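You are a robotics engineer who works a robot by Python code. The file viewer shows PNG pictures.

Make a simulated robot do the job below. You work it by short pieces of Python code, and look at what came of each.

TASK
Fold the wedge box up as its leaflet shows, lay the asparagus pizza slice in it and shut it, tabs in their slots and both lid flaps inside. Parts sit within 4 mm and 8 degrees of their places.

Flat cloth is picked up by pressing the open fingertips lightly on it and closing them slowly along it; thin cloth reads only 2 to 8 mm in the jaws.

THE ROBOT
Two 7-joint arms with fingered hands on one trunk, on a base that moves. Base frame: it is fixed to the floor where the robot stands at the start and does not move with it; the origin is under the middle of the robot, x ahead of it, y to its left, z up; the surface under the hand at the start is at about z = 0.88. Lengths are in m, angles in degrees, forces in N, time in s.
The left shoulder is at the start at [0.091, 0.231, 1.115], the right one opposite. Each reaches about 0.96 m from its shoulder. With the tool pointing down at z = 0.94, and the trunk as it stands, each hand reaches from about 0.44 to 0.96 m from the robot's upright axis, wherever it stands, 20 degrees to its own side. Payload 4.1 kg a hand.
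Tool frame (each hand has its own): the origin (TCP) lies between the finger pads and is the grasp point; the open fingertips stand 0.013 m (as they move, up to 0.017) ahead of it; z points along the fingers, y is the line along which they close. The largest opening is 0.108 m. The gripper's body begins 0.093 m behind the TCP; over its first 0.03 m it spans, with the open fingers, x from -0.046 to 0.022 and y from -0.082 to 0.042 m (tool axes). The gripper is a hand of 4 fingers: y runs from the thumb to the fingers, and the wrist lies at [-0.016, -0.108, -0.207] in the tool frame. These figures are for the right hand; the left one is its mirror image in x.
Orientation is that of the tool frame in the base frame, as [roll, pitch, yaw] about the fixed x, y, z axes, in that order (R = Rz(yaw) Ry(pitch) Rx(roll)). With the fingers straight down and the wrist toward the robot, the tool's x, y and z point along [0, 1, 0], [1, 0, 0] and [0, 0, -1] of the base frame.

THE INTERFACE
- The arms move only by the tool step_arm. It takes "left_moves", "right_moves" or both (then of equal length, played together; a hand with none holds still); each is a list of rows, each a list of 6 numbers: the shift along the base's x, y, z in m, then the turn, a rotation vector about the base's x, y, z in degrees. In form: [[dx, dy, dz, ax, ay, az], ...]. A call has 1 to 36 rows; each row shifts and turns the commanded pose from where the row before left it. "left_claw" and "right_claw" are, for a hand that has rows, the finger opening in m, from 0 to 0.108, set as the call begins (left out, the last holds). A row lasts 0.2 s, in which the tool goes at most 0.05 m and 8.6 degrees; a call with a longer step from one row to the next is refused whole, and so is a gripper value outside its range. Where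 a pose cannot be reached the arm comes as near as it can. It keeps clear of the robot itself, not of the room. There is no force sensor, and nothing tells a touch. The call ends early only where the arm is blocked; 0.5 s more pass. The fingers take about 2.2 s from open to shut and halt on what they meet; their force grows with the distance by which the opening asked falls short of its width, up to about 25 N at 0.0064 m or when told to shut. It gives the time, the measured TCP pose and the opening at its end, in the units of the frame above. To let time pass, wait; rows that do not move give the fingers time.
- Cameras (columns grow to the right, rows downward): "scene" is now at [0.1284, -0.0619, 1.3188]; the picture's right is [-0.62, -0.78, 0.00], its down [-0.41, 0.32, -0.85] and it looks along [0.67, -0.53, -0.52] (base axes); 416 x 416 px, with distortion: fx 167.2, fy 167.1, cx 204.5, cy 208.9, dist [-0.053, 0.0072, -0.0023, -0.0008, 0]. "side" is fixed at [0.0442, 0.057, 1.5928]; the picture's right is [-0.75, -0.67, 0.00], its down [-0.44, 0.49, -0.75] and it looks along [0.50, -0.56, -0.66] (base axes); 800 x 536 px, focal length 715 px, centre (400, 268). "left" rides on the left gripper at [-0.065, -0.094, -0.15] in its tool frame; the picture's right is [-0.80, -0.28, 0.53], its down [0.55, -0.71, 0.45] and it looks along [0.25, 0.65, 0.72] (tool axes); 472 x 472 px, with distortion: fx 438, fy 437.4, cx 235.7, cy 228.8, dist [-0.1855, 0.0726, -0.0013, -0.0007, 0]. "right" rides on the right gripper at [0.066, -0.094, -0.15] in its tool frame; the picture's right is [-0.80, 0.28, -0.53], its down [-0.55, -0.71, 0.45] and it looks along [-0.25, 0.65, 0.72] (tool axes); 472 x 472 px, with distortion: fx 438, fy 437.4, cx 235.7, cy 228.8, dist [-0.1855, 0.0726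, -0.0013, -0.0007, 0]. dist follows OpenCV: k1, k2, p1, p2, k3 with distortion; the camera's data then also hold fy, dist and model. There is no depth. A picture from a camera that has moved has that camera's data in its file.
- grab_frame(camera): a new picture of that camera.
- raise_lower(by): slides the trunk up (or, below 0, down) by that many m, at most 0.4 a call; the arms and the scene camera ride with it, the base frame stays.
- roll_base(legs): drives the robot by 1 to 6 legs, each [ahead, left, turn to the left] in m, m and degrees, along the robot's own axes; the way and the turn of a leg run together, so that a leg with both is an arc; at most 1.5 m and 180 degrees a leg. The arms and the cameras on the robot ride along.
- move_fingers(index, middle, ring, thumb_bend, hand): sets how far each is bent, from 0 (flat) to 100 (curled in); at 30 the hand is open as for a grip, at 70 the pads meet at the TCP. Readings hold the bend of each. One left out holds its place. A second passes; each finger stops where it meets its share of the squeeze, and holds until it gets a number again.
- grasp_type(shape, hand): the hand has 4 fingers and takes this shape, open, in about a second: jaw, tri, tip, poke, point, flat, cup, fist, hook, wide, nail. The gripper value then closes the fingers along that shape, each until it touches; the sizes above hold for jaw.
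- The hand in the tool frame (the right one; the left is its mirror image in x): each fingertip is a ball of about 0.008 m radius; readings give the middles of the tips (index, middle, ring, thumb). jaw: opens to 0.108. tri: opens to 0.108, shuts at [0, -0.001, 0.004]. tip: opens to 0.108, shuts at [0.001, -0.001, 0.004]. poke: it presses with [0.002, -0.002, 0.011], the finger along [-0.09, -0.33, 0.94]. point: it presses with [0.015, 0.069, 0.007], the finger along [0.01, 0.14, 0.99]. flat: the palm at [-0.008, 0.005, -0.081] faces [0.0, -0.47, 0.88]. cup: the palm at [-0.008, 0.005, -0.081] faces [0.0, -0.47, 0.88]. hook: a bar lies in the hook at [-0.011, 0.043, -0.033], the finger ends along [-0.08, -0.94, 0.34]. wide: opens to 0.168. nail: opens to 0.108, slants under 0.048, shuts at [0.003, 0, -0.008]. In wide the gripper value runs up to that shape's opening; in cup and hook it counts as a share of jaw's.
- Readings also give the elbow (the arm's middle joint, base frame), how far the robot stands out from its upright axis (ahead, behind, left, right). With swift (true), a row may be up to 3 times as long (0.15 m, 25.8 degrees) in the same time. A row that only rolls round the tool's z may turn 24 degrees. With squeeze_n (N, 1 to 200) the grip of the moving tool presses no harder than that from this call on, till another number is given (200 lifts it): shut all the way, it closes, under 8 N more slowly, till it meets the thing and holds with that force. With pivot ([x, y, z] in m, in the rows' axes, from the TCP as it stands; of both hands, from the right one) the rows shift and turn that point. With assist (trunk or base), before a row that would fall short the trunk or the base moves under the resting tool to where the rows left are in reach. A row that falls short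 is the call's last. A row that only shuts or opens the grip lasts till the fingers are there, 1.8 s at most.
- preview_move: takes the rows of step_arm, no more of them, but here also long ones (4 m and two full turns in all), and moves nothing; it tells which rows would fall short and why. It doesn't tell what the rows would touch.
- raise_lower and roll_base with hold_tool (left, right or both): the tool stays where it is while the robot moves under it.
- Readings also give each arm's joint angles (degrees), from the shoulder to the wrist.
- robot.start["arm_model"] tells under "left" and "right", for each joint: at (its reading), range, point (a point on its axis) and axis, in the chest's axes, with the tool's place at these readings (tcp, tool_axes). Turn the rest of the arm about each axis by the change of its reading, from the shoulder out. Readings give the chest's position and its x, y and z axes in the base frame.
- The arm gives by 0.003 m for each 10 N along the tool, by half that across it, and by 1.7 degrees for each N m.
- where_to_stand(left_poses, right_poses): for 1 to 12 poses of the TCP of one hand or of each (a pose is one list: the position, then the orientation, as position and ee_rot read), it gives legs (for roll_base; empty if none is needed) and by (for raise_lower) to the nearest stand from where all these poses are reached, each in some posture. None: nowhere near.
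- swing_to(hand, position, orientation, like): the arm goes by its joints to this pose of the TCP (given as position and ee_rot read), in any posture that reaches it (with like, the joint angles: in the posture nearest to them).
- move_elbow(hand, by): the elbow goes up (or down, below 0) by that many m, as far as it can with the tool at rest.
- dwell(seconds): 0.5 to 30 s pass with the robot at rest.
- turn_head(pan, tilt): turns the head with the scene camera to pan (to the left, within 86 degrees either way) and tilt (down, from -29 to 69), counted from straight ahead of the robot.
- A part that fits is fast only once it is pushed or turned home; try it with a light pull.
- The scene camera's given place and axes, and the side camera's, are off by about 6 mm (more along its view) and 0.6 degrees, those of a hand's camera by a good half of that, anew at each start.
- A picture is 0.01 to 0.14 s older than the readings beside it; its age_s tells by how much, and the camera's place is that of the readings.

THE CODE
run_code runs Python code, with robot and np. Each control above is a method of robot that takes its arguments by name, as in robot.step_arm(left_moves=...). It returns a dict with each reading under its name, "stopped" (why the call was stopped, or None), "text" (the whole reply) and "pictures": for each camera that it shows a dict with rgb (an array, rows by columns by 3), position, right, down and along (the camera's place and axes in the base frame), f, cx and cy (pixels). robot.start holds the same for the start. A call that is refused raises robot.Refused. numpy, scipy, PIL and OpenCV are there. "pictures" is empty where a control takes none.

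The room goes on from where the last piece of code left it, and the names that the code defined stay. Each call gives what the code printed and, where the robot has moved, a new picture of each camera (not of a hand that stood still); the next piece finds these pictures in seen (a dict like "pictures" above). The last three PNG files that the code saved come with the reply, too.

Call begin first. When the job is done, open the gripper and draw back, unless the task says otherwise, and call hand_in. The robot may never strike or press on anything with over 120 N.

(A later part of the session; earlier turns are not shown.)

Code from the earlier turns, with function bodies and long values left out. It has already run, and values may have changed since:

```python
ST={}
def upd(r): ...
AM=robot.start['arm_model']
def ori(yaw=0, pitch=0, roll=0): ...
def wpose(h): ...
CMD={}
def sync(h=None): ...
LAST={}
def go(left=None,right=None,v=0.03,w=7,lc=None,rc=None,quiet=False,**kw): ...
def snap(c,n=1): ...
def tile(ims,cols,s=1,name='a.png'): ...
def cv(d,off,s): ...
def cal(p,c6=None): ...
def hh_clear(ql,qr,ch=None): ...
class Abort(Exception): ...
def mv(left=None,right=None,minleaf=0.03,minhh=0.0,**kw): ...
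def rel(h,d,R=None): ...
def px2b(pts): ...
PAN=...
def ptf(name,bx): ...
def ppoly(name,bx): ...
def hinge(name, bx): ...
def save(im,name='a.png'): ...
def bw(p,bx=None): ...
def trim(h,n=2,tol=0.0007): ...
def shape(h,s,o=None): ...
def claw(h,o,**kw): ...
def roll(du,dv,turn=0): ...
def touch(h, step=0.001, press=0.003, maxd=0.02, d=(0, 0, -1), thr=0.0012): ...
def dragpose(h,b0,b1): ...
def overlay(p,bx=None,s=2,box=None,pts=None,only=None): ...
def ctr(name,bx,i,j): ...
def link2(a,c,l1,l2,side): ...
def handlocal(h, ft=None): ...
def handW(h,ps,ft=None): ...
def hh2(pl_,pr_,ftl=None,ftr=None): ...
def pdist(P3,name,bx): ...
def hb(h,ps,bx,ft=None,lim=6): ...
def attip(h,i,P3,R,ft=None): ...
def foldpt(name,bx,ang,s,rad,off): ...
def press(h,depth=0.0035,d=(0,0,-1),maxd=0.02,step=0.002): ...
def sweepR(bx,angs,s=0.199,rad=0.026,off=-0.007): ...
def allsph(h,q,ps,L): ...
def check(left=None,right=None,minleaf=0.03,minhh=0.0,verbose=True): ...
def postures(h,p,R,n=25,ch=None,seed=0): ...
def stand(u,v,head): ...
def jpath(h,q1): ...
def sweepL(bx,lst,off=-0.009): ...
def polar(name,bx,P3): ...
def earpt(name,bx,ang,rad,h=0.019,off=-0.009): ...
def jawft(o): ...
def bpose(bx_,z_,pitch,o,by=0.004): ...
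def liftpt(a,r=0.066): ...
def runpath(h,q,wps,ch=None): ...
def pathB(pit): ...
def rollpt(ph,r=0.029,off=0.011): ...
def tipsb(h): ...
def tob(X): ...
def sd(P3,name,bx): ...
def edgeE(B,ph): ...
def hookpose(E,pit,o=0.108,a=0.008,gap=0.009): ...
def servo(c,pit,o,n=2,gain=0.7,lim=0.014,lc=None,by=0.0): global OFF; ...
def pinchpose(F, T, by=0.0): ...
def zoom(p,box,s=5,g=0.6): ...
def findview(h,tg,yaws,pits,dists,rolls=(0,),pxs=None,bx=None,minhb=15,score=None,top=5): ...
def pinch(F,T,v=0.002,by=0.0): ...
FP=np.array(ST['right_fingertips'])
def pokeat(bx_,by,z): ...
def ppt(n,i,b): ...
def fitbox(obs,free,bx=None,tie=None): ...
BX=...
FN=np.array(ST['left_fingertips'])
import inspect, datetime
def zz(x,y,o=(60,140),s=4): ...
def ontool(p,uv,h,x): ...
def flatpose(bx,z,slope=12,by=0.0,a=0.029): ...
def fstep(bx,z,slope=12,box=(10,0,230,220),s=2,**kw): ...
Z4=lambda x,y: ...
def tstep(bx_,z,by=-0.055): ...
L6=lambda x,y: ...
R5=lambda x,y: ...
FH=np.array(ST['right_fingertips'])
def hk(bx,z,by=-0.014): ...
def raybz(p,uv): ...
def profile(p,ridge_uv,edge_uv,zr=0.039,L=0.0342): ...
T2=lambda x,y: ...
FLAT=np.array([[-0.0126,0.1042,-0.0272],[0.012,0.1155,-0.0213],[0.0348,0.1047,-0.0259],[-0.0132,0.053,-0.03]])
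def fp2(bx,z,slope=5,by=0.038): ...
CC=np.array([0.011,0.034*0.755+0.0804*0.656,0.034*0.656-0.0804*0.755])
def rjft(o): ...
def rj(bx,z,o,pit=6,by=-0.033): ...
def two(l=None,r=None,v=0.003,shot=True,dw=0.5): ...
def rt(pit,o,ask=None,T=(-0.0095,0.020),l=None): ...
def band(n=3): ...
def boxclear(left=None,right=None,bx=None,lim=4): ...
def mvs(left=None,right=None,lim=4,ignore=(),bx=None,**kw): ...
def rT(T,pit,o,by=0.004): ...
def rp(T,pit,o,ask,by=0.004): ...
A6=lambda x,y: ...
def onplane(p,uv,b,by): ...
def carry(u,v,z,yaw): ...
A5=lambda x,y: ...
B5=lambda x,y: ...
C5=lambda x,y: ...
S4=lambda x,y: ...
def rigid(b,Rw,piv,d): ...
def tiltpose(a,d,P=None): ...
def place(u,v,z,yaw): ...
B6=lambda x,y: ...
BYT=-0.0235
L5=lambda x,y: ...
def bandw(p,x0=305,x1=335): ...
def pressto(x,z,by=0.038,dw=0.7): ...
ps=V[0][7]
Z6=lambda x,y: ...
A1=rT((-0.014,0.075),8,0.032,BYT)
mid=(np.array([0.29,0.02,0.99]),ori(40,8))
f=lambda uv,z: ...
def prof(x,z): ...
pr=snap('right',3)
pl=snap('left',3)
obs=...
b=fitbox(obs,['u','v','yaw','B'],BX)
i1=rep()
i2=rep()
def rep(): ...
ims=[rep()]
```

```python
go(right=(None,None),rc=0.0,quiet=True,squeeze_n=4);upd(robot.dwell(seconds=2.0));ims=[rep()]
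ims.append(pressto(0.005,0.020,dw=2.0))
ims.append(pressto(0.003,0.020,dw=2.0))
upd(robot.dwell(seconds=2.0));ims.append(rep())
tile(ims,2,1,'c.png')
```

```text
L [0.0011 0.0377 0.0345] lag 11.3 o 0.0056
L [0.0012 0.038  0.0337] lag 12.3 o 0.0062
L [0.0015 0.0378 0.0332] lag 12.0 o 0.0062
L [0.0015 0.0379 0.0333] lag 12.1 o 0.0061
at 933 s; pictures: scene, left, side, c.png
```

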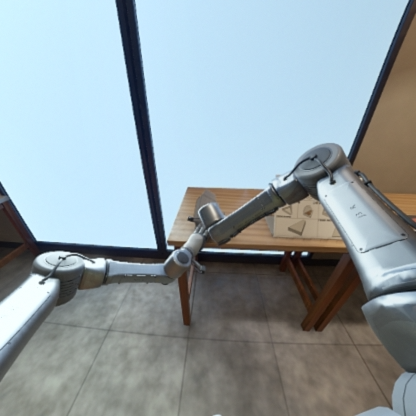

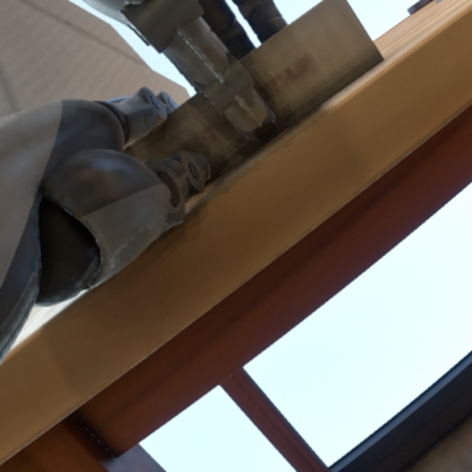

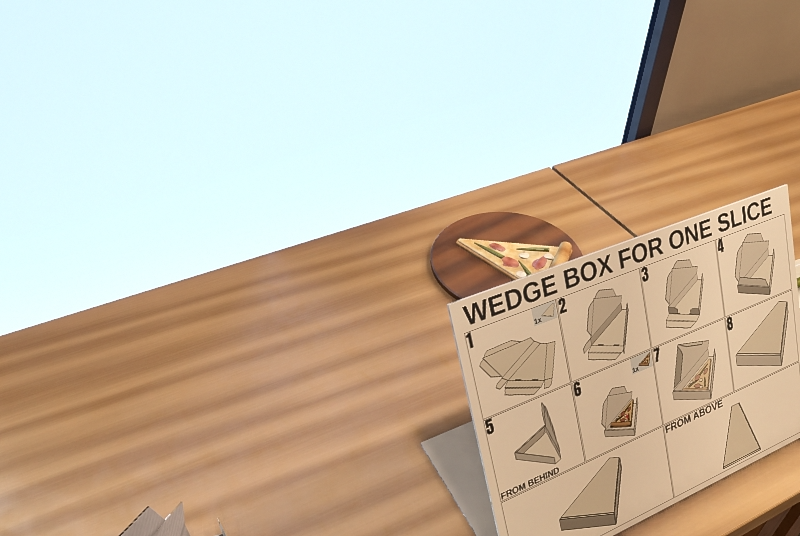

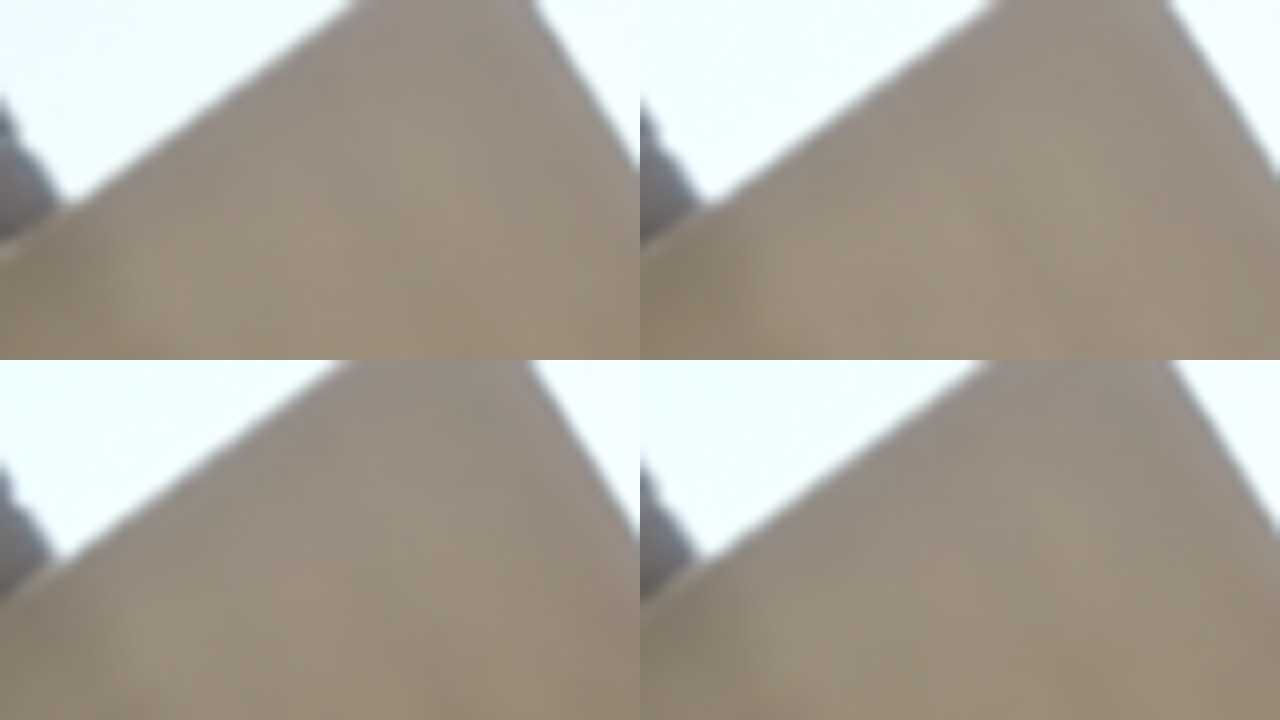

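```python
ims=[pressto(0.003,0.027)]
go(right=rT((-0.0135,0.012),8,0.020,BYT),rc=0.020,v=0.002,quiet=True,squeeze_n=200);upd(robot.dwell(seconds=0.8));ims.append(rep())
go(right=[rT((-0.0135,0.05),8,0.020,BYT),rT((-0.0135,0.075),8,0.020,BYT)],v=0.008,quiet=True)
ims.append(pressto(0.003,0.033));pressto(0.002,0.038)
upd(robot.dwell(seconds=3));ims.append(rep())
tile(ims,2,1,'c.png')
```

```text
L [0.0013 0.0373 0.0353] lag 7.6 o 0.006
L [0.0017 0.0381 0.034 ] lag 6.4 o 0.0232
L [0.0022 0.0382 0.0354] lag 2.2 o 0.0232
L [0.002  0.0369 0.0379] lag -0.0 o 0.0232
L [0.0019 0.0369 0.0377] lag -0.2 o 0.0232
at 946 s; pictures: scene, right, left, side, c.png
```

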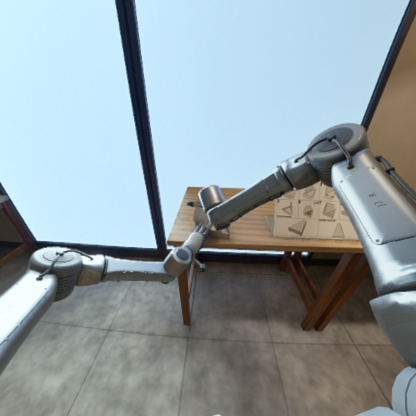

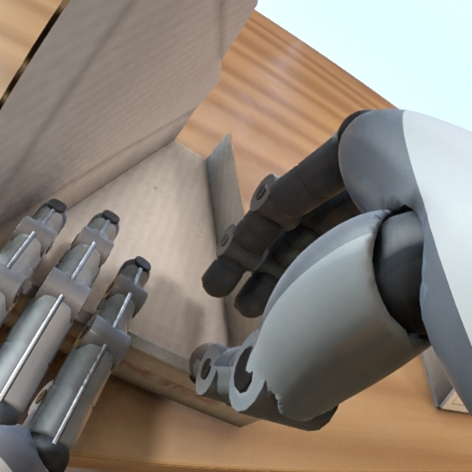

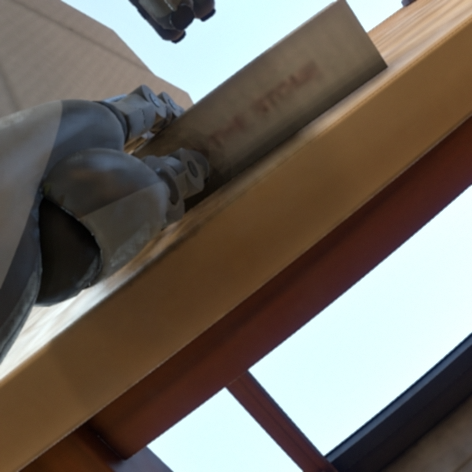

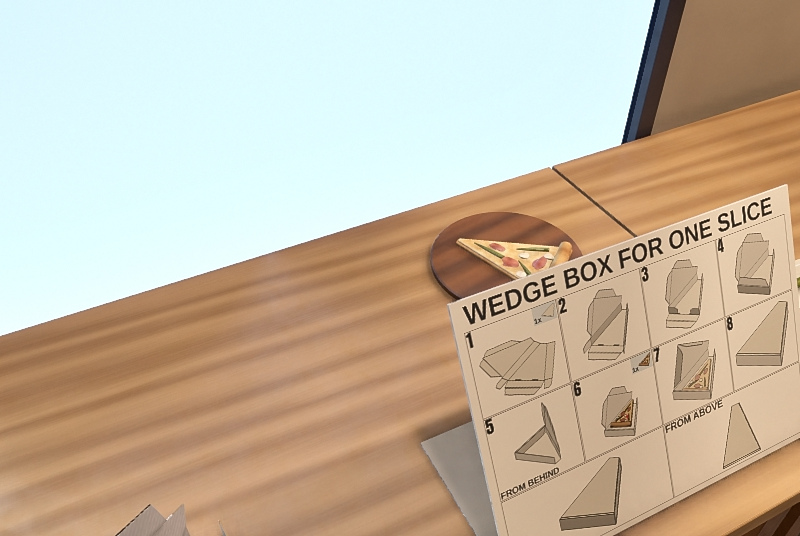

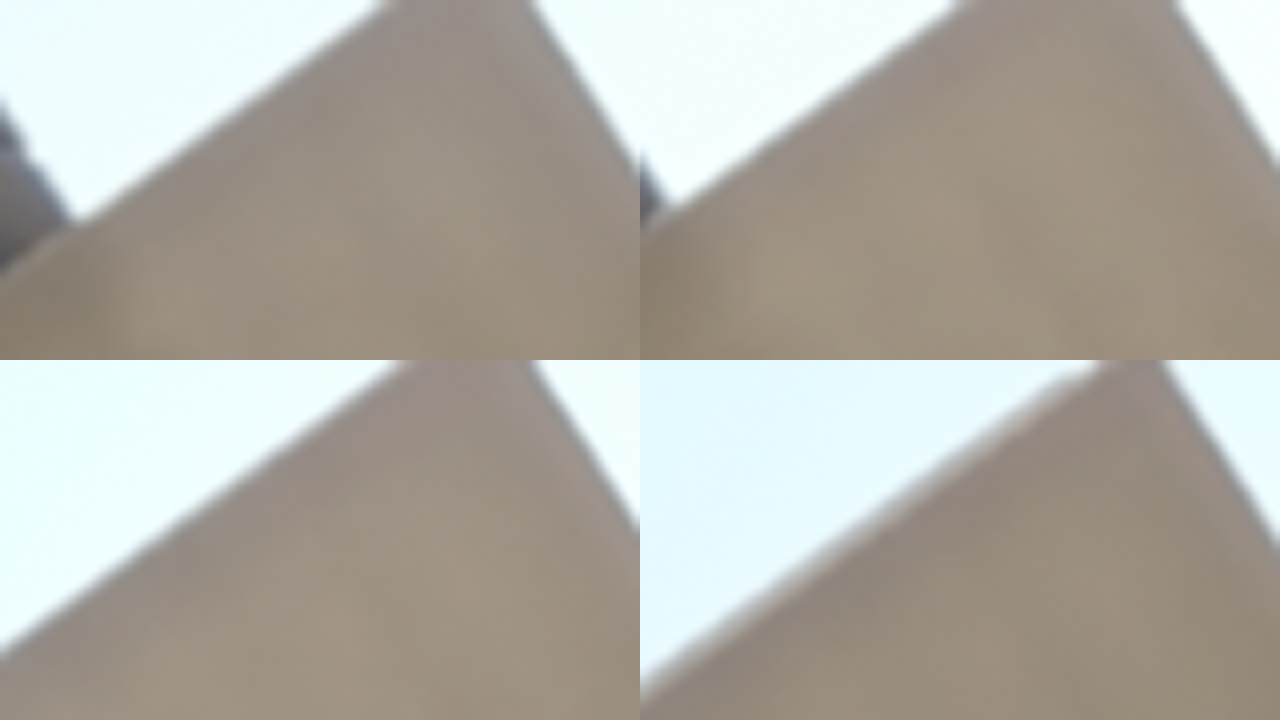

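```python
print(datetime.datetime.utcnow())
go(left=fp2(0.0,0.046),v=0.004,quiet=True)
pr=snap('right',3);pl=snap('left',3)
obs=[(pr,'base',3,(175,141)),(pr,'base',2,(206,159)),(pr,'B','o1',(240,426)),(pr,'R',1,(230,133))]
b=fitbox(obs,['u','v','yaw'],dict(BX,B=90));BX.update(b);BX.update(s=82,I=98)
tg=bw([0.008,-0.055,0.02])
V=findview('right',tg,range(70,111,10),range(0,21,10),(0.18,0.2),rolls=(-15,0),pxs=[(127,220),(100,150)],minhb=12,score=lambda c:-np.linalg.norm(tob(c)-[0.07,-0.16,0.15]),top=2)
ps=V[0][7]
mvs(right=[rel('right',[0.01,-0.05,0.04]),(ps[0]+[0,-0.01,0.05],ps[1]),ps],minhh=0.003,lim=5)
pr=snap('right',5);pl=snap('left',5);save(zoom(pr,(20,70,260,280),5,0.6),'c.png');save(zoom(pl,(290,0,410,100),8,0.6),'d.png')
```

```text
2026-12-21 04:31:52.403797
{'u': 0.2497, 'v': 0.1235, 'yaw': -13.1932} res [-3.2 -3.3  2.8  2.4  0.1 -0.2  0.5  1. ]
Traceback (most recent call last):
  File "code182", line 8, in <module>
    ps=V[0][7]
       ~^^^
IndexError: list index out of range
at 947 s; pictures: scene, left, side
```

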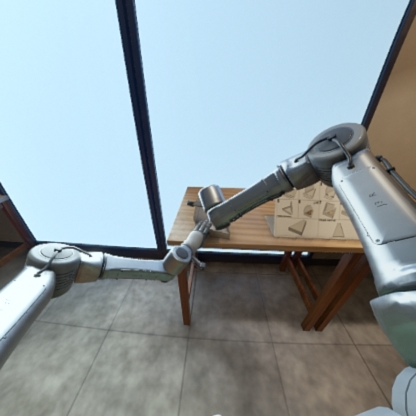

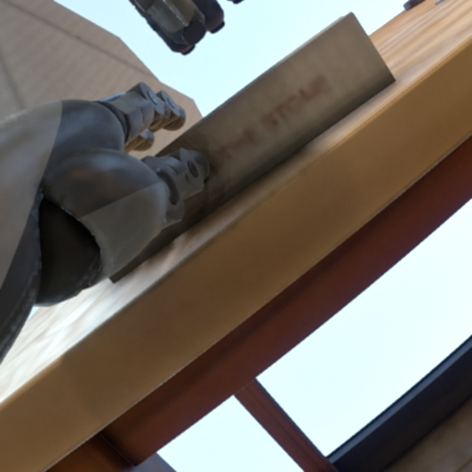

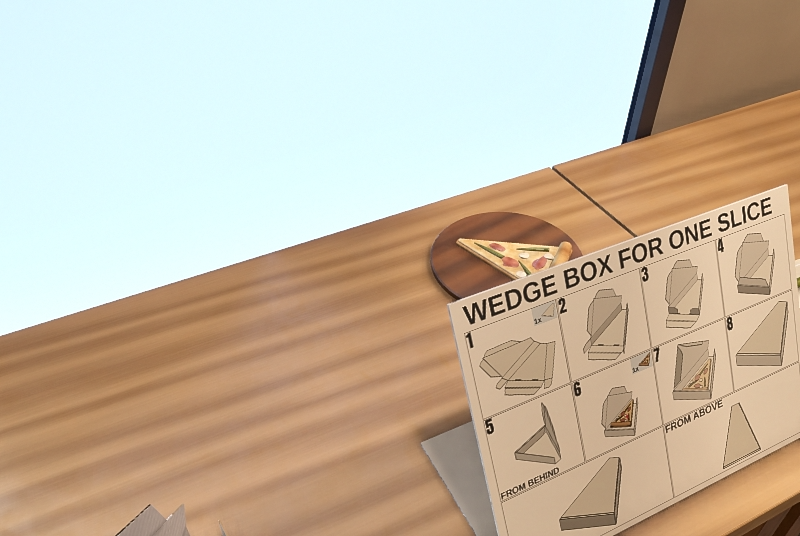

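```python
V=findview('right',tg,range(70,111,10),range(0,21,10),(0.2,0.215,0.23),rolls=(-15,0,10),pxs=[(127,220),(100,150)],minhb=8,score=lambda c:-np.linalg.norm(tob(c)-[0.07,-0.16,0.15]),top=3)
ps=V[0][7]
mvs(right=[rel('right',[0.01,-0.05,0.04]),(ps[0]+[0,-0.01,0.05],ps[1]),ps],minhh=0.003,lim=5)
pr=snap('right',5);pl=snap('left',5);save(zoom(pr,(20,70,260,280),5,0.6),'c.png');save(zoom(pl,(290,0,410,100),8,0.6),'d.png')
```

```text
(np.float64(-0.057549443860408944), 110, 10, -15, 0.215, (127, 220), array([ 0.0461, -0.2106,  0.1634]))
(np.float64(-0.06911267686994213), 110, 10, -15, 0.23, (127, 220), array([ 0.0488, -0.2215,  0.1734]))
(np.float64(-0.06929569371937032), 80, 0, 0, 0.23, (100, 150), array([ 0.0375, -0.2028,  0.1938]))
right at [0.3026 0.0492 0.9317] err mm [-0.5 -0.2 -0.4] deg [ 0.2  0.2 -0.2] bend [63.0, 63.0, 63.0, 61.0] elb [-0.01 -0.19  1.2 ] q [  86   47 -122   44    8   65   55]
at 953 s; pictures: scene, right, side, c.png, d.png
```

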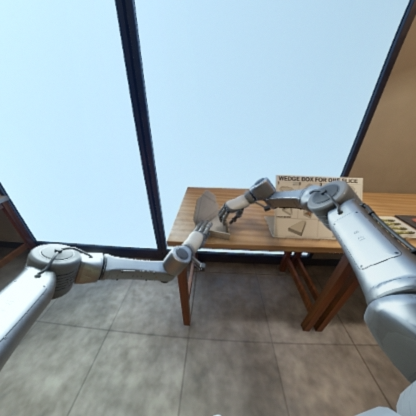

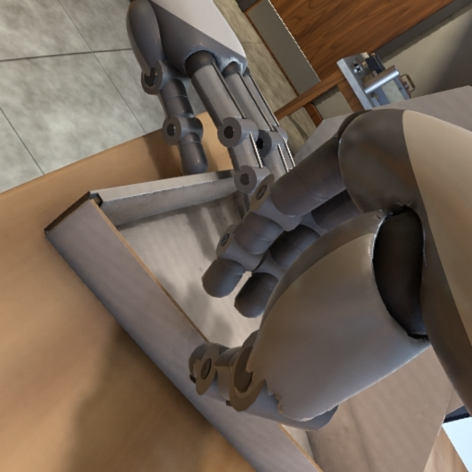

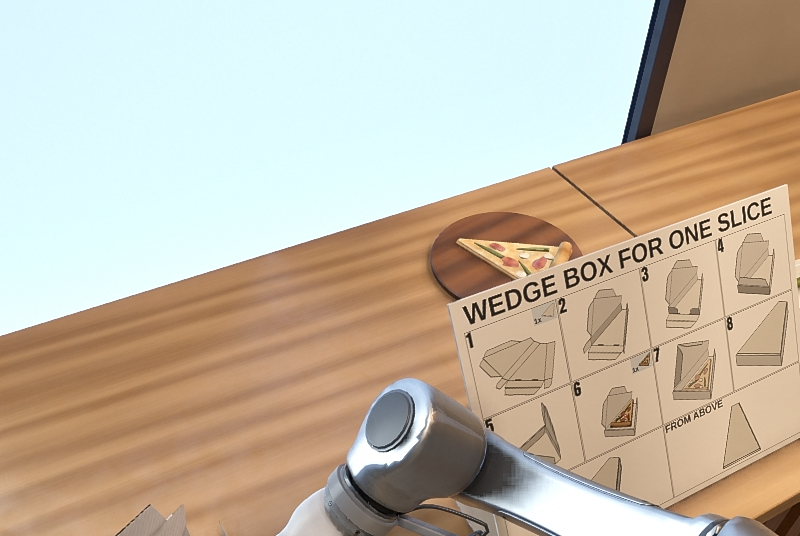

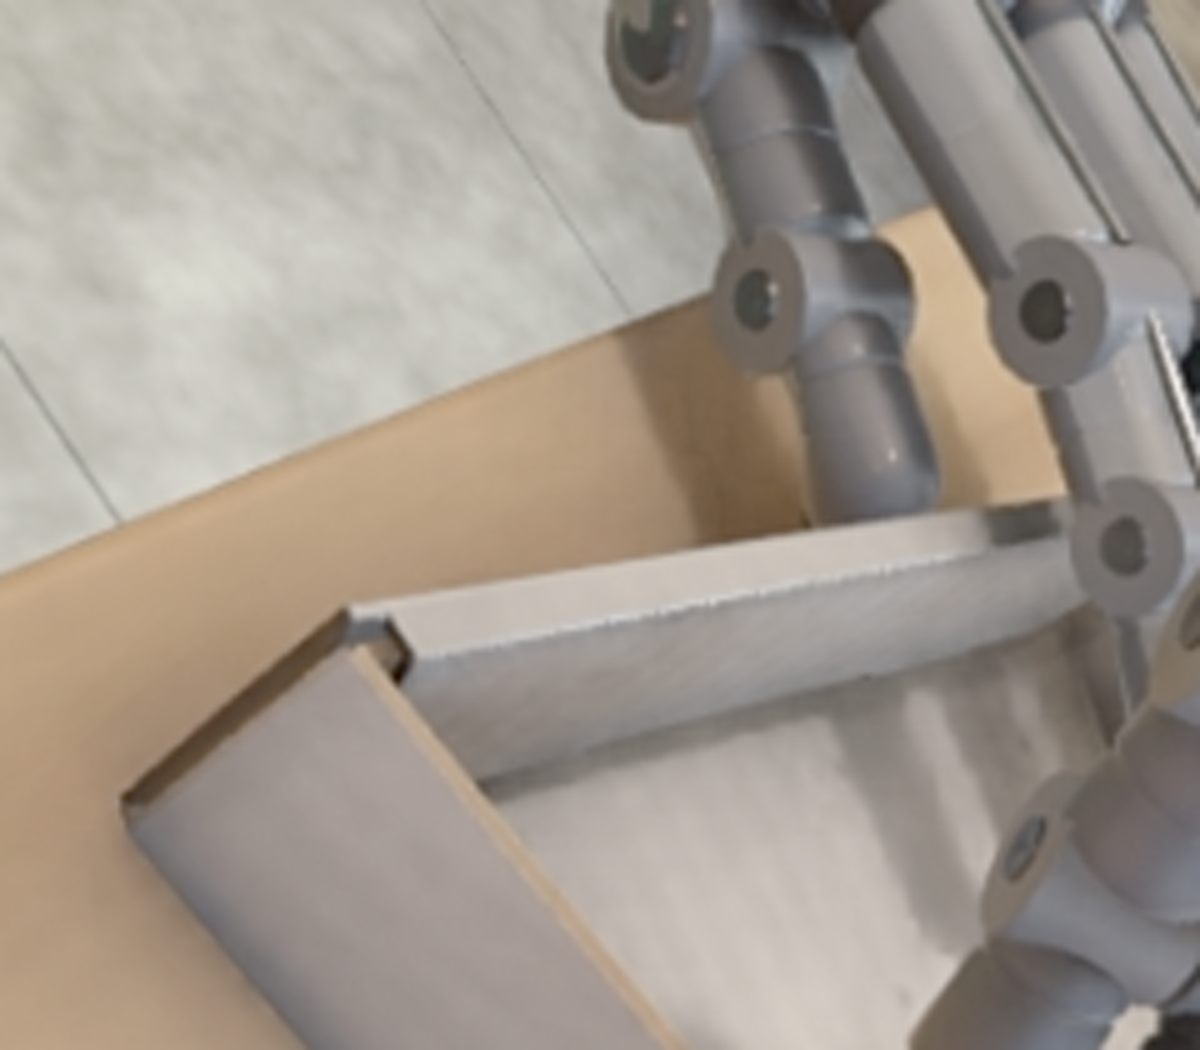

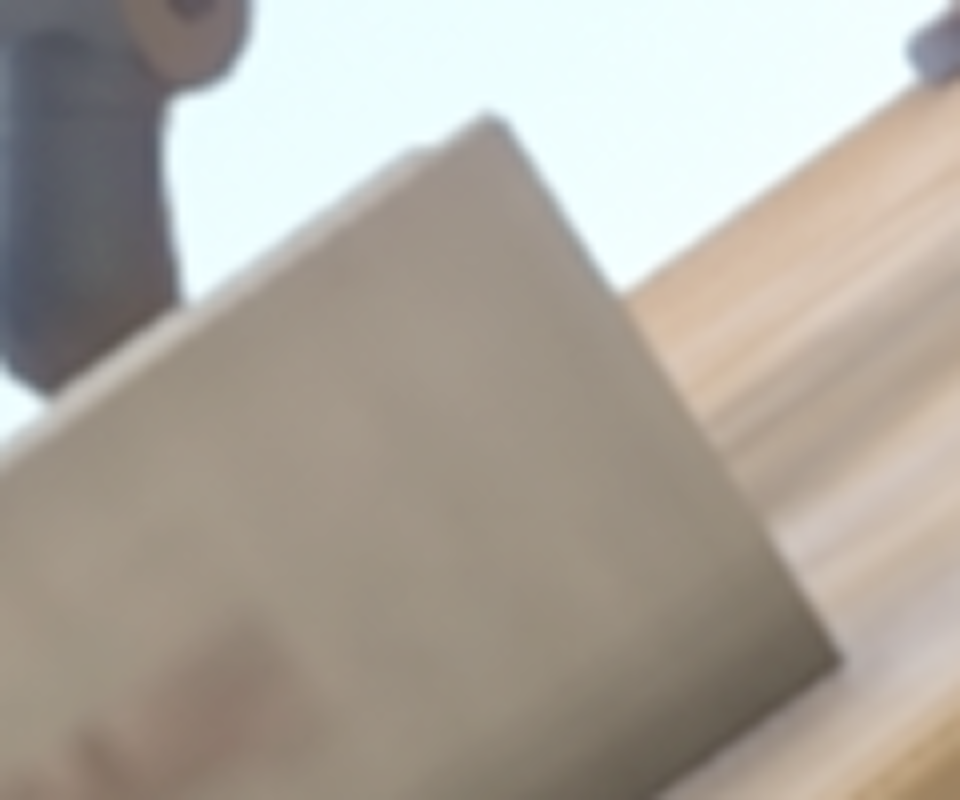

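```python
def pressto(x,z,by=0.02,dw=0.7,sl=8):
    go(left=fp2(x,z,sl,by),v=0.002,w=2,quiet=True);upd(robot.dwell(seconds=dw));return rep()
def rep():
    p,R=wpose('left');q=snap('left',4);LAST['pl']=q
    print('L',tob(p+R.apply(CC)).round(4),'lag %.1f'%((p-CMD['left'][0])[2]*1000));return zoom(q,(280,0,380,70),6,0.6)
print(hh2(fp2(0.003,0.034,8,0.028),wpose('right')))
mv(left=fp2(0.003,0.044,8,0.028),quiet=True,minhh=0.002);trim('left')
i0=rep();pressto(0.004,0.032,0.028);i1=pressto(0.006,0.022,0.028,dw=3)
upd(robot.dwell(seconds=25));i2=rep()
pressto(0.005,0.030,0.028);pressto(0.003,0.036,0.028);pressto(0.003,0.044,0.028,dw=6);i3=rep()
tile([i0,i1,i2,i3],2,1,'c.png')
```

```text
(34, 'f0tip', 'f1m')
L [0.0017 0.0268 0.0446] lag 0.5
L [0.0019 0.028  0.035 ] lag 2.5
L [0.0033 0.0278 0.0327] lag 9.4
L [0.0042 0.0284 0.0337] lag 10.3
L [0.0042 0.0285 0.0356] lag 5.0
L [0.0021 0.0277 0.0366] lag 0.7
L [0.0021 0.028  0.0442] lag 0.3
L [0.0021 0.028  0.0442] lag 0.3
at 999 s; pictures: scene, left, side, c.png
```

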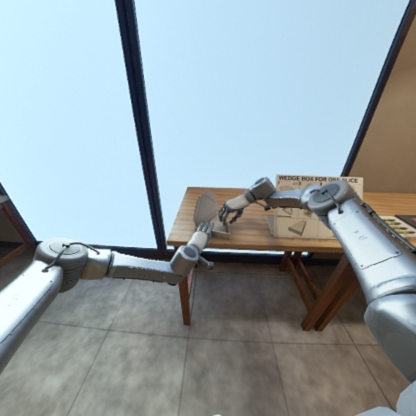

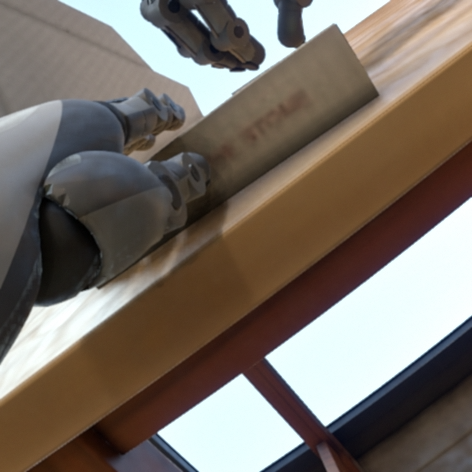

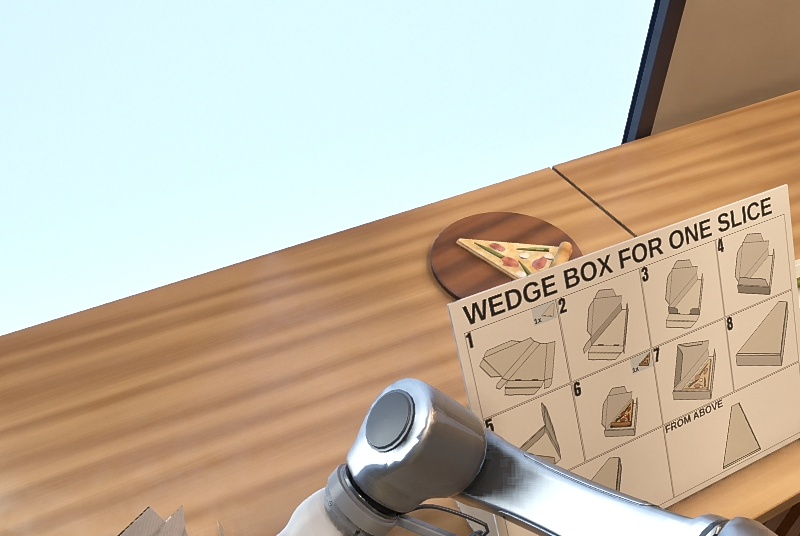

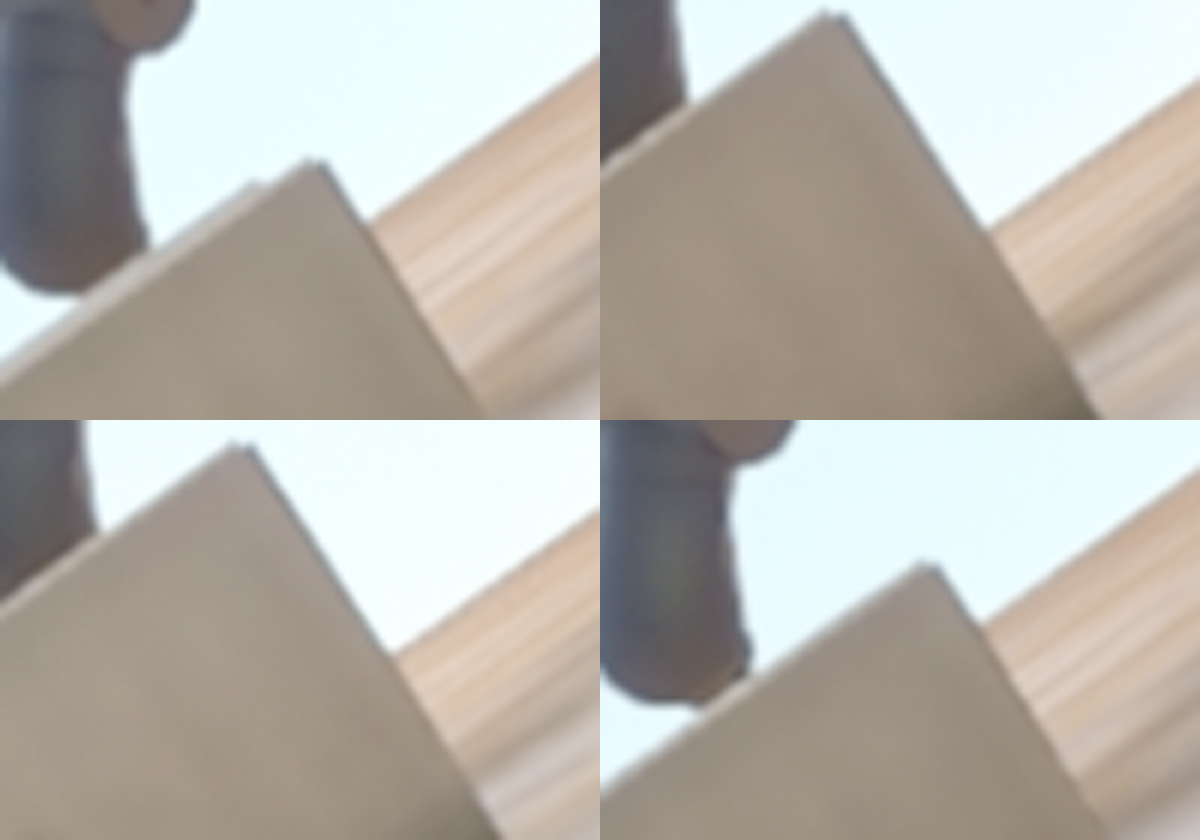

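```python
import inspect
np.set_printoptions(precision=4,suppress=True)
for k,v in PAN.items(): print(k,v[0],None if v[1] is None else np.round(v[1],4).tolist(),np.round(np.array(v[2])[:,:2],4).tolist())
print({k:v for k,v in ST.items() if k not in('pictures','text','arm_model')})
print(FLAT,FH,FP,FN)
for h in AM: print(h,AM[h]['range'])
```

```text
base None None [[0.0, 0.0859], [0.0, -0.0865], [0.2033, -0.0186], [0.2033, 0.0187]]
R base [[0.2033, -0.0186, 0.0], [0.0012, -0.0871, 0.0]] [[0.2033, -0.0186], [0.2155, -0.0501], [0.0143, -0.1201], [0.0024, -0.0877]]
eR R [[0.0137, -0.1192, 0.0], [0.0024, -0.0883, 0.0]] [[0.0024, -0.0883], [0.0137, -0.1192], [-0.0167, -0.1295], [-0.0367, -0.1262], [-0.0448, -0.1041]]
L base [[0.0012, 0.0865, 0.0], [0.2033, 0.0187, 0.0]] [[0.2033, 0.0187], [0.2146, 0.052], [0.0115, 0.1202], [0.0015, 0.0869]]
eL L [[0.0015, 0.0875, 0.0], [0.0115, 0.1193, 0.0]] [[0.0015, 0.0875], [0.0115, 0.1193], [-0.0179, 0.1293], [-0.0379, 0.125], [-0.0451, 0.1044]]
lid L [[0.0146, 0.1193, 0.0], [0.2146, 0.052, 0.0]] [[0.2146, 0.052], [0.2337, 0.0735], [0.1194, 0.2487], [0.0167, 0.1187]]
fS lid [[0.123, 0.2438, 0.0], [0.21, 0.1105, 0.0]] [[0.21, 0.1105], [0.2146, 0.1602], [0.1597, 0.245], [0.1418, 0.2484], [0.123, 0.2438]]
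fB lid [[0.0224, 0.1253, 0.0], [0.1143, 0.2435, 0.0]] [[0.1143, 0.2435], [0.0949, 0.2484], [0.0773, 0.2456], [0.0203, 0.1714], [0.0224, 0.1253]]
B base [[0.0, -0.0862, 0.0], [0.0, 0.0859, 0.0]] [[0.0, 0.0859], [0.0, -0.0862], [-0.0363, -0.0862], [-0.0363, 0.0859]]
s B [[-0.0363, -0.0862, 0.0], [-0.0363, 0.0859, 0.0]] [[-0.0363, 0.0832], [-0.0363, -0.0825], [-0.0415, -0.0807], [-0.0415, 0.0814]]
I s [[-0.0415, -0.0862, 0.0], [-0.0415, 0.0859, 0.0]] [[-0.0415, 0.0814], [-0.0415, -0.0807], [-0.0757, -0.0689], [-0.0757, -0.0531], [-0.0779, -0.0513], [-0.0779, -0.0286], [-0.0757, -0.0268], [-0.0757, 0.0275], [-0.0779, 0.0293], [-0.0779, 0.0523], [-0.0757, 0.0541], [-0.0757, 0.0687]]
sl1 base [[0.0, -0.0862, 0.0], [0.0, 0.0859, 0.0]] [[0.007, 0.0544], [0.007, 0.0262], [0.003, 0.0262], [0.003, 0.0544]]
sl2 base [[0.0, -0.0862, 0.0], [0.0, 0.0859, 0.0]] [[0.007, -0.0265], [0.007, -0.0547], [0.003, -0.0547], [0.003, -0.0265]]
{'stopped': None, 'time_s': 998.8, 'left_position': [0.2513, 0.0636, 0.8489], 'left_ee_rot': [147.0, 0.4, 55.7], 'left_opening': 0.0, 'left_shape': 'flat', 'left_bend': [0.0, 0.0, 0.0, 70.0], 'left_fingertips': [[-0.0122, 0.1044, -0.0271], [0.0111, 0.1152, -0.0208], [0.0351, 0.1053, -0.0273], [-0.014, 0.0537, -0.0286]], 'left_joint angles': [75.5, 24.6, -102.1, 84.7, -11.6, -48.1, 115.9], 'left_elbow': [0.0414, 0.5026, 1.0866], 'right_position': [0.3001, -0.0622, 0.9323], 'right_ee_rot': [169.5, 14.7, 176.0], 'right_opening': 0.0232, 'right_shape': 'jaw', 'right_bend': [63.0, 63.0, 63.0, 61.0], 'right_fingertips': [[0.0084, 0.0184, 0.0037], [-0.0096, 0.018, 0.0042], [-0.0274, 0.0175, -0.0003], [-0.0016, -0.0193, 0.0032]], 'right_joint angles': [86.6, 47.6, -122.6, 44.0, 8.1, 65.3, 55.1], 'right_elbow': [-0.0737, -0.1783, 1.1992], "left joints allow a turn about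 the tool's z of": [310.0, -140.0], "right joints allow a turn about the tool's z of": [240.0, -10.0], 'trunk travel left (down, up)': [-0.672, 0.268], 'robot x, y, heading': [-0.4549, 0.2851, -7.6], 'stands out': [0.824, 0.289, 0.36, 0.497], 'chest position': [-0.4468, 0.2808, 1.166], 'chest axes': [[0.9916, -0.1292, -0.0053], [0.1292, 0.9916, 0.0012], [0.0051, -0.0019, 1.0]], 'head pan, tilt': [-9.9, 30.0], 'left hand out of reach, approached as far as the arm can': 'row 7 (row 7: joint 4 at its end (1 is at the shoulder); short by 0.016 m and 2.0 degrees)', 'right hand out of reach, approached as far as the arm can': 'row 1 (row 1: joint 4, 6 at its end (1 is at the shoulder); short by 0.028 m and 0.0 degrees)'}
[[-0.0126  0.1042 -0.0272]
 [ 0.012   0.1155 -0.0213]
 [ 0.0348  0.1047 -0.0259]
 [-0.0132  0.053  -0.03  ]] [[ 0.0094  0.0394 -0.0157]
 [-0.0108  0.0396 -0.0112]
 [-0.0303  0.0332 -0.0175]
 [-0.0076 -0.0551  0.0029]] [[ 0.0016  0.0011  0.0035]
 [-0.01   -0.0042 -0.0514]
 [-0.0272 -0.0077 -0.0608]
 [ 0.0056 -0.0025 -0.0448]] [[ 0.      0.0307 -0.0085]
 [ 0.0091 -0.004  -0.0514]
 [ 0.027  -0.0065 -0.0604]
 [ 0.002  -0.031  -0.0088]]
left [[-66.0, 170.0], [-23.0, 147.0], [-147.0, 147.0], [2.0, 144.0], [-164.0, 164.0], [-115.0, 115.0], [-172.0, 172.0]]
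right [[-66.0, 170.0], [-23.0, 147.0], [-147.0, 147.0], [2.0, 144.0], [-164.0, 164.0], [-115.0, 115.0], [-172.0, 172.0]]
at 999 s; pictures: none, as the robot has not moved
```

```python
BX.update(s=90,I=90)
sync()
mvs(left=[fp2(-0.02,0.06),fp2(-0.06,0.09)],lim=2)
mvs(right=rel('right',[0,0,0.06]),lim=2)
print(wpose('left')[0],wpose('right')[0])
pl=snap('left',2);pr=snap('right',2);ps=snap('scene',2)
tile([overlay(pl,BX,1.5),overlay(pr,BX,1.5)],2,1,'a.png')
save(overlay(ps,None,3),'b.png')
```

```text
left at [0.159  0.1734 0.891 ] err mm [ 1.4  0.6 -1.3] deg [-0.   0.   0.4] bend [0.0, 0.0, 0.0, 70.0] elb [-0.16  0.53  1.11] q [  76   33 -102  101  -14  -58  114]
right at [0.3014 0.0494 0.9913] err mm [-1.  -0.1 -1. ] deg [-0.1 -0.  -0. ] bend [63.0, 63.0, 63.0, 61.0] elb [-0.01 -0.19  1.23] q [  92   50 -122   46    6   67   60]
[0.1585 0.1736 0.8905] [0.3014 0.0494 0.9913]
at 1001 s; pictures: scene, right, left, side, a.png, b.png
```

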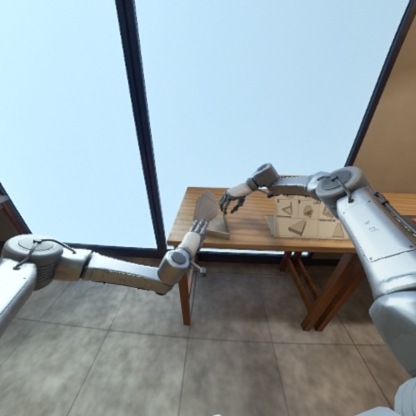

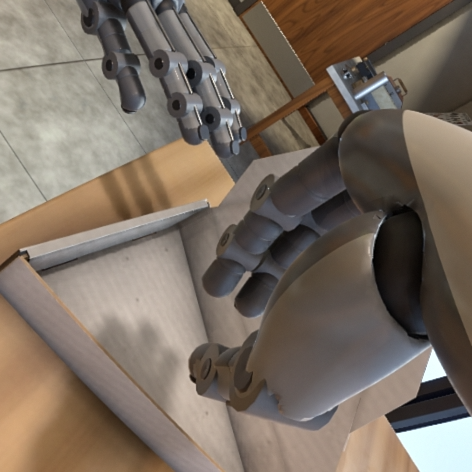

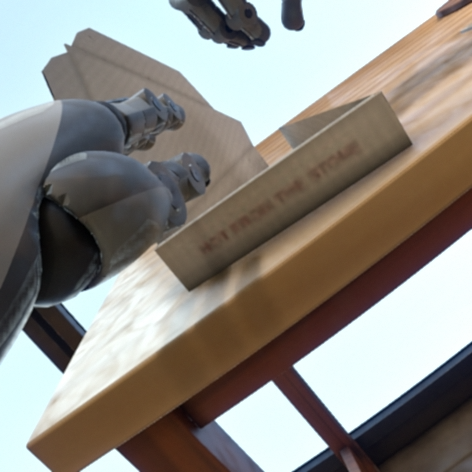

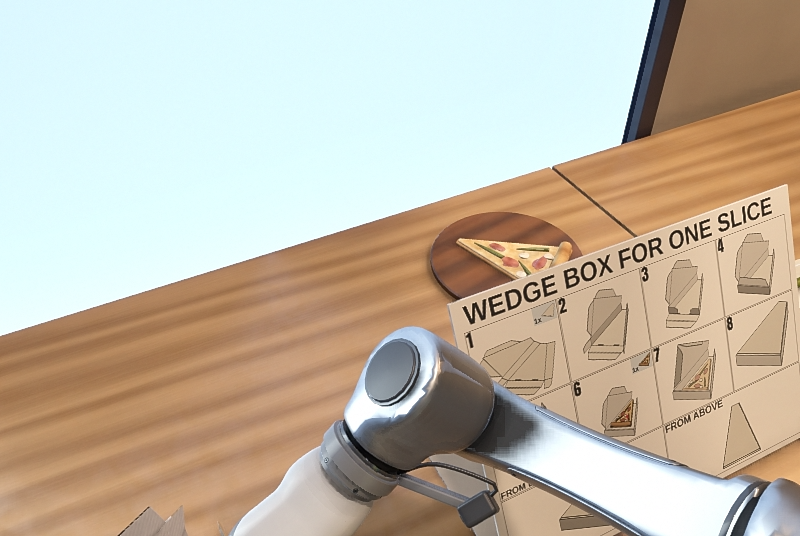

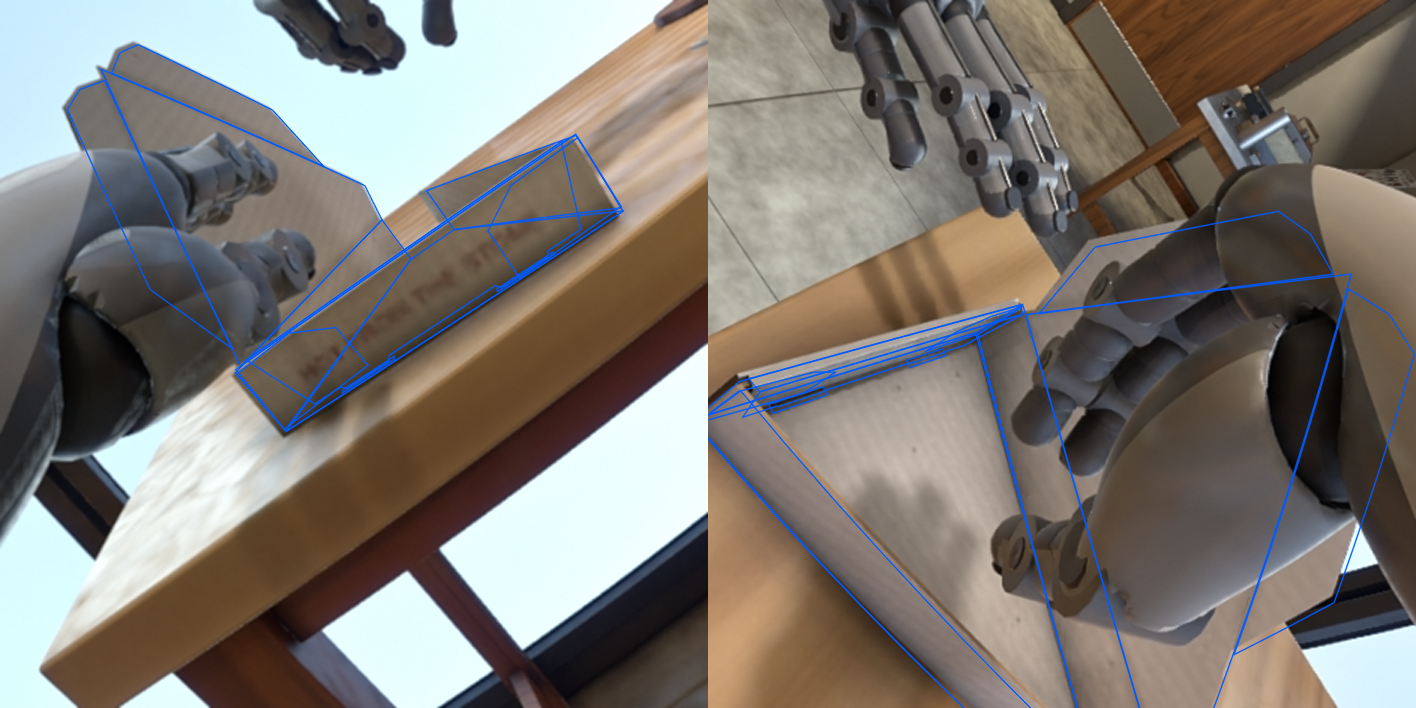

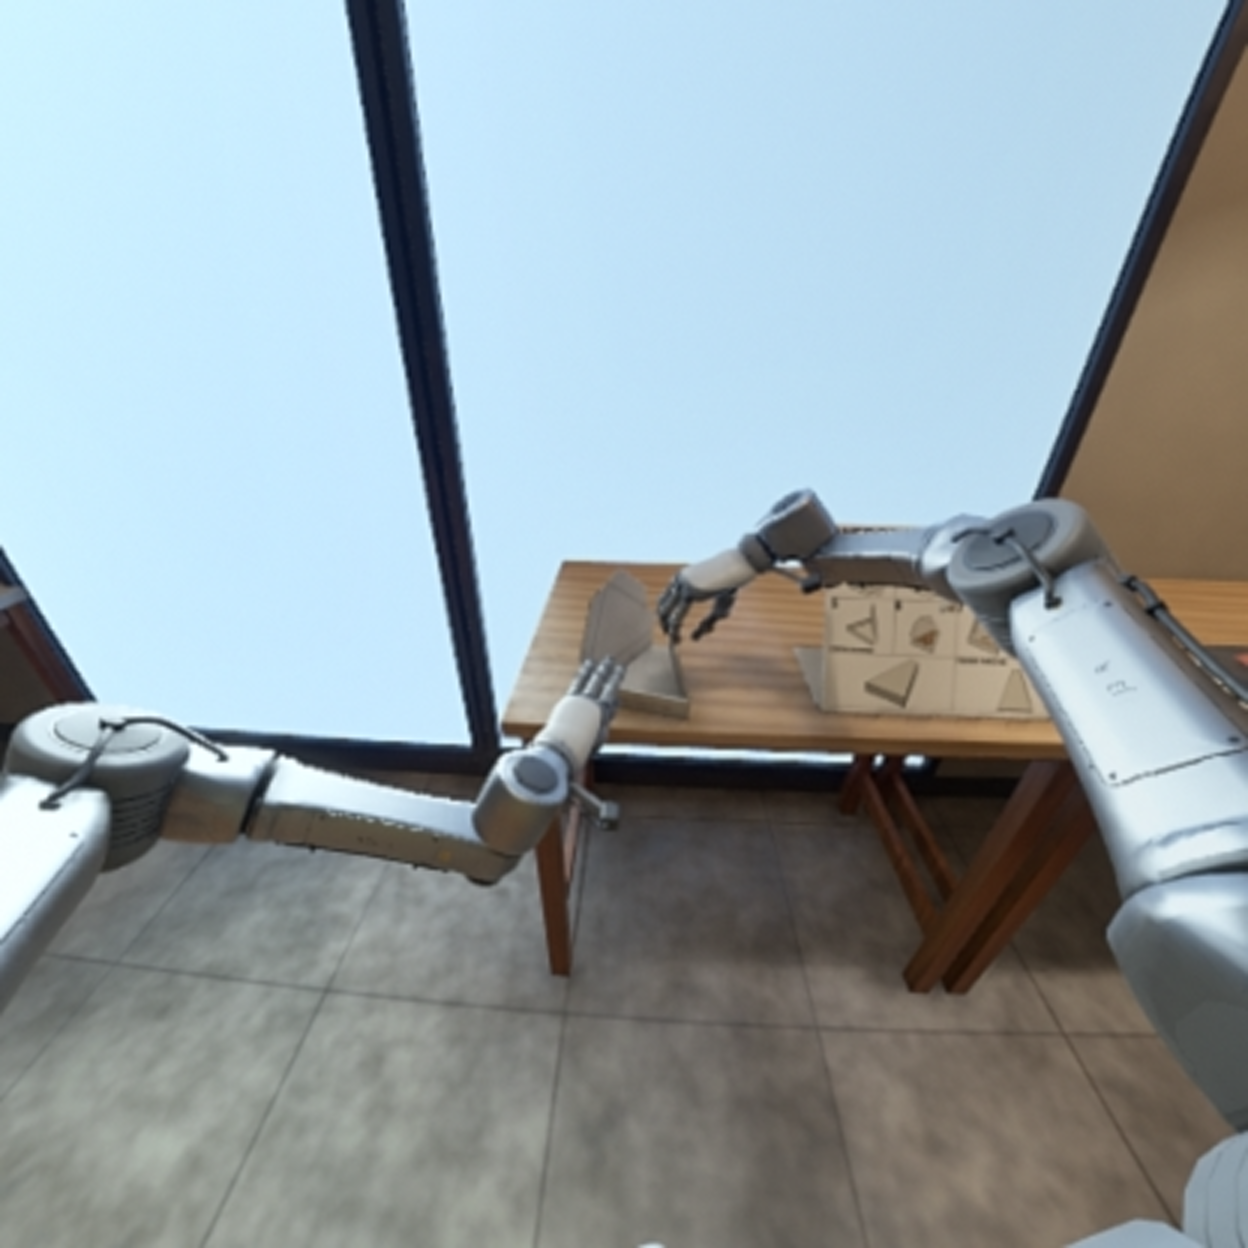

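```python
mvs(left=rel('left',[-0.08,0.08,0.08]))
mvs(right=[(np.array([0.29,0.0,1.02]),ori(75,10,-5)),(np.array([0.22,-0.02,1.04]),ori(40,8)),(np.array([0.12,-0.03,1.04]),ori(10,20))])
upd(robot.turn_head(pan=-50,tilt=20))
ps=snap('scene',3);pd=snap('side',3)
save(zoom(ps,(60,120,416,300),4),'b.png')
save(zoom(pd,(400,170,800,520),3.5),'a.png')
```

```text
left at [0.0796 0.2538 0.9714] err mm [ 2.   1.  -0.9] deg [0.  0.1 0.3] bend [0.0, 0.0, 0.0, 70.0] elb [-0.22  0.62  1.18] q [  81   52 -102  126  -12  -62  112]
check FAIL leaf 0.085 hh 0.191 ik 18.8 {'right': [126, 81, -147, 139, 14, -53, 122]} right hand would fall short: row 15 (row 15: joint 5, 7 at its end (1 is at the shoulder); short by 0.01 m and 4.0 degrees; another posture of the arm reaches the last pose; with assist the robot looks for a place from which the rows are in reach)
Traceback (most recent call last):
  File "code189", line 2, in <module>
    mvs(right=[(np.array([0.29,0.0,1.02]),ori(75,10,-5)),(np.array([0.22,-0.02,1.04]),ori(40,8)),(np.array([0.12,-0.03,1.04]),ori(10,20))])
    ~~~^^^^^^^^^^^^^^^^^^^^^^^^^^^^^^^^^^^^^^^^^^^^^^^^^^^^^^^^^^^^^^^^^^^^^^^^^^^^^^^^^^^^^^^^^^^^^^^^^^^^^^^^^^^^^^^^^^^^^^^^^^^^^^^^^^^^
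  File "code148", line 19, in mvs
    mv(left=left,right=right,**kw)
    ~~^^^^^^^^^^^^^^^^^^^^^^^^^^^^
  File "code20", line 4, in mv
    if not check(left,right,minleaf,minhh,verbose=False): raise Abort()
                                                          ^^^^^^^^^^^^^
Abort
at 1002 s; pictures: scene, left, side
```

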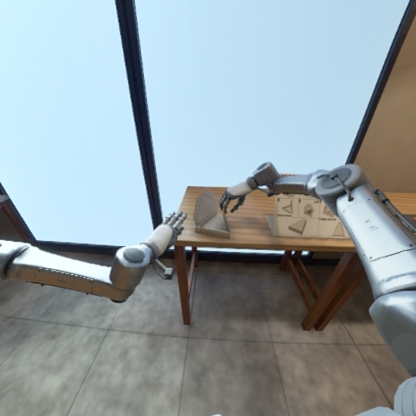

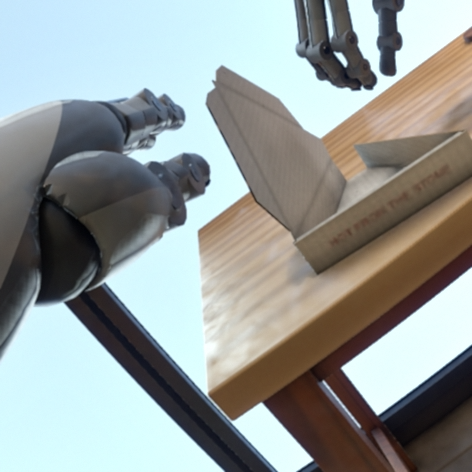

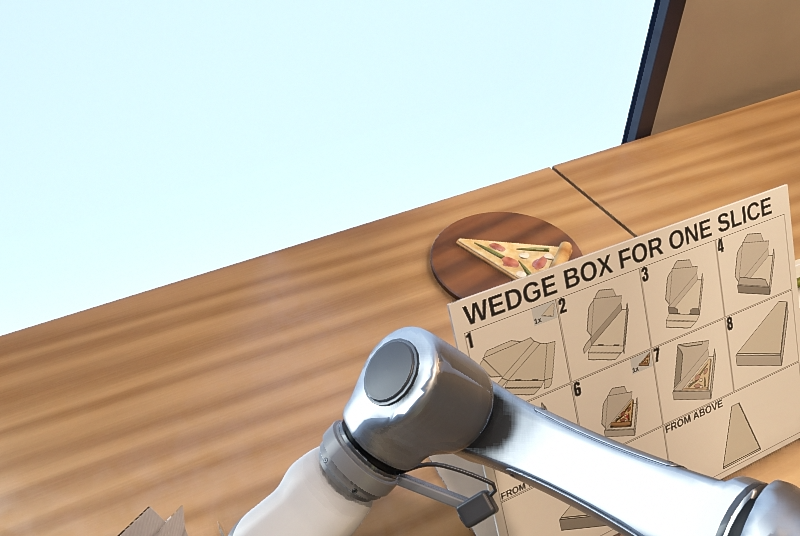

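```python
mvs(right=[(np.array([0.29,0.02,1.0]),ori(75,10,-5)),(np.array([0.28,0.0,1.02]),ori(40,8))])
print(postures('right',np.array([0.26,0.0,1.05]),ori(10,10)))
upd(robot.turn_head(pan=-50,tilt=20))
ps=snap('scene',3);pd=snap('side',3)
save(zoom(ps,(60,120,416,300),4),'b.png')
save(zoom(pd,(400,170,800,520),3.5),'a.png')
```

```text
right at [0.2796 0.0003 1.0188] err mm [-0.4  0.3 -1.2] deg [0.2 0.1 0.3] bend [63.0, 63.0, 63.0, 61.0] elb [-0.08 -0.26  1.36] q [ 115   64 -144   88    5   10  118]
[array([  95.9059,   72.3744, -100.2693,  110.7098,   50.9258,  -51.9033,   82.6335]), array([  82.9865,   70.0534,  -70.9324,   90.4042, -115.0381,   59.3621, -129.202 ]), array([ 108.4133,   68.8489, -109.743 ,   89.5638, -104.7   ,   42.1089, -120.833 ]), array([ 48.114 ,  32.3869, -12.9201, 104.9371,  24.0454, -98.7161,  33.0468])]
at 1006 s; pictures: scene, right, side, b.png, a.png
```

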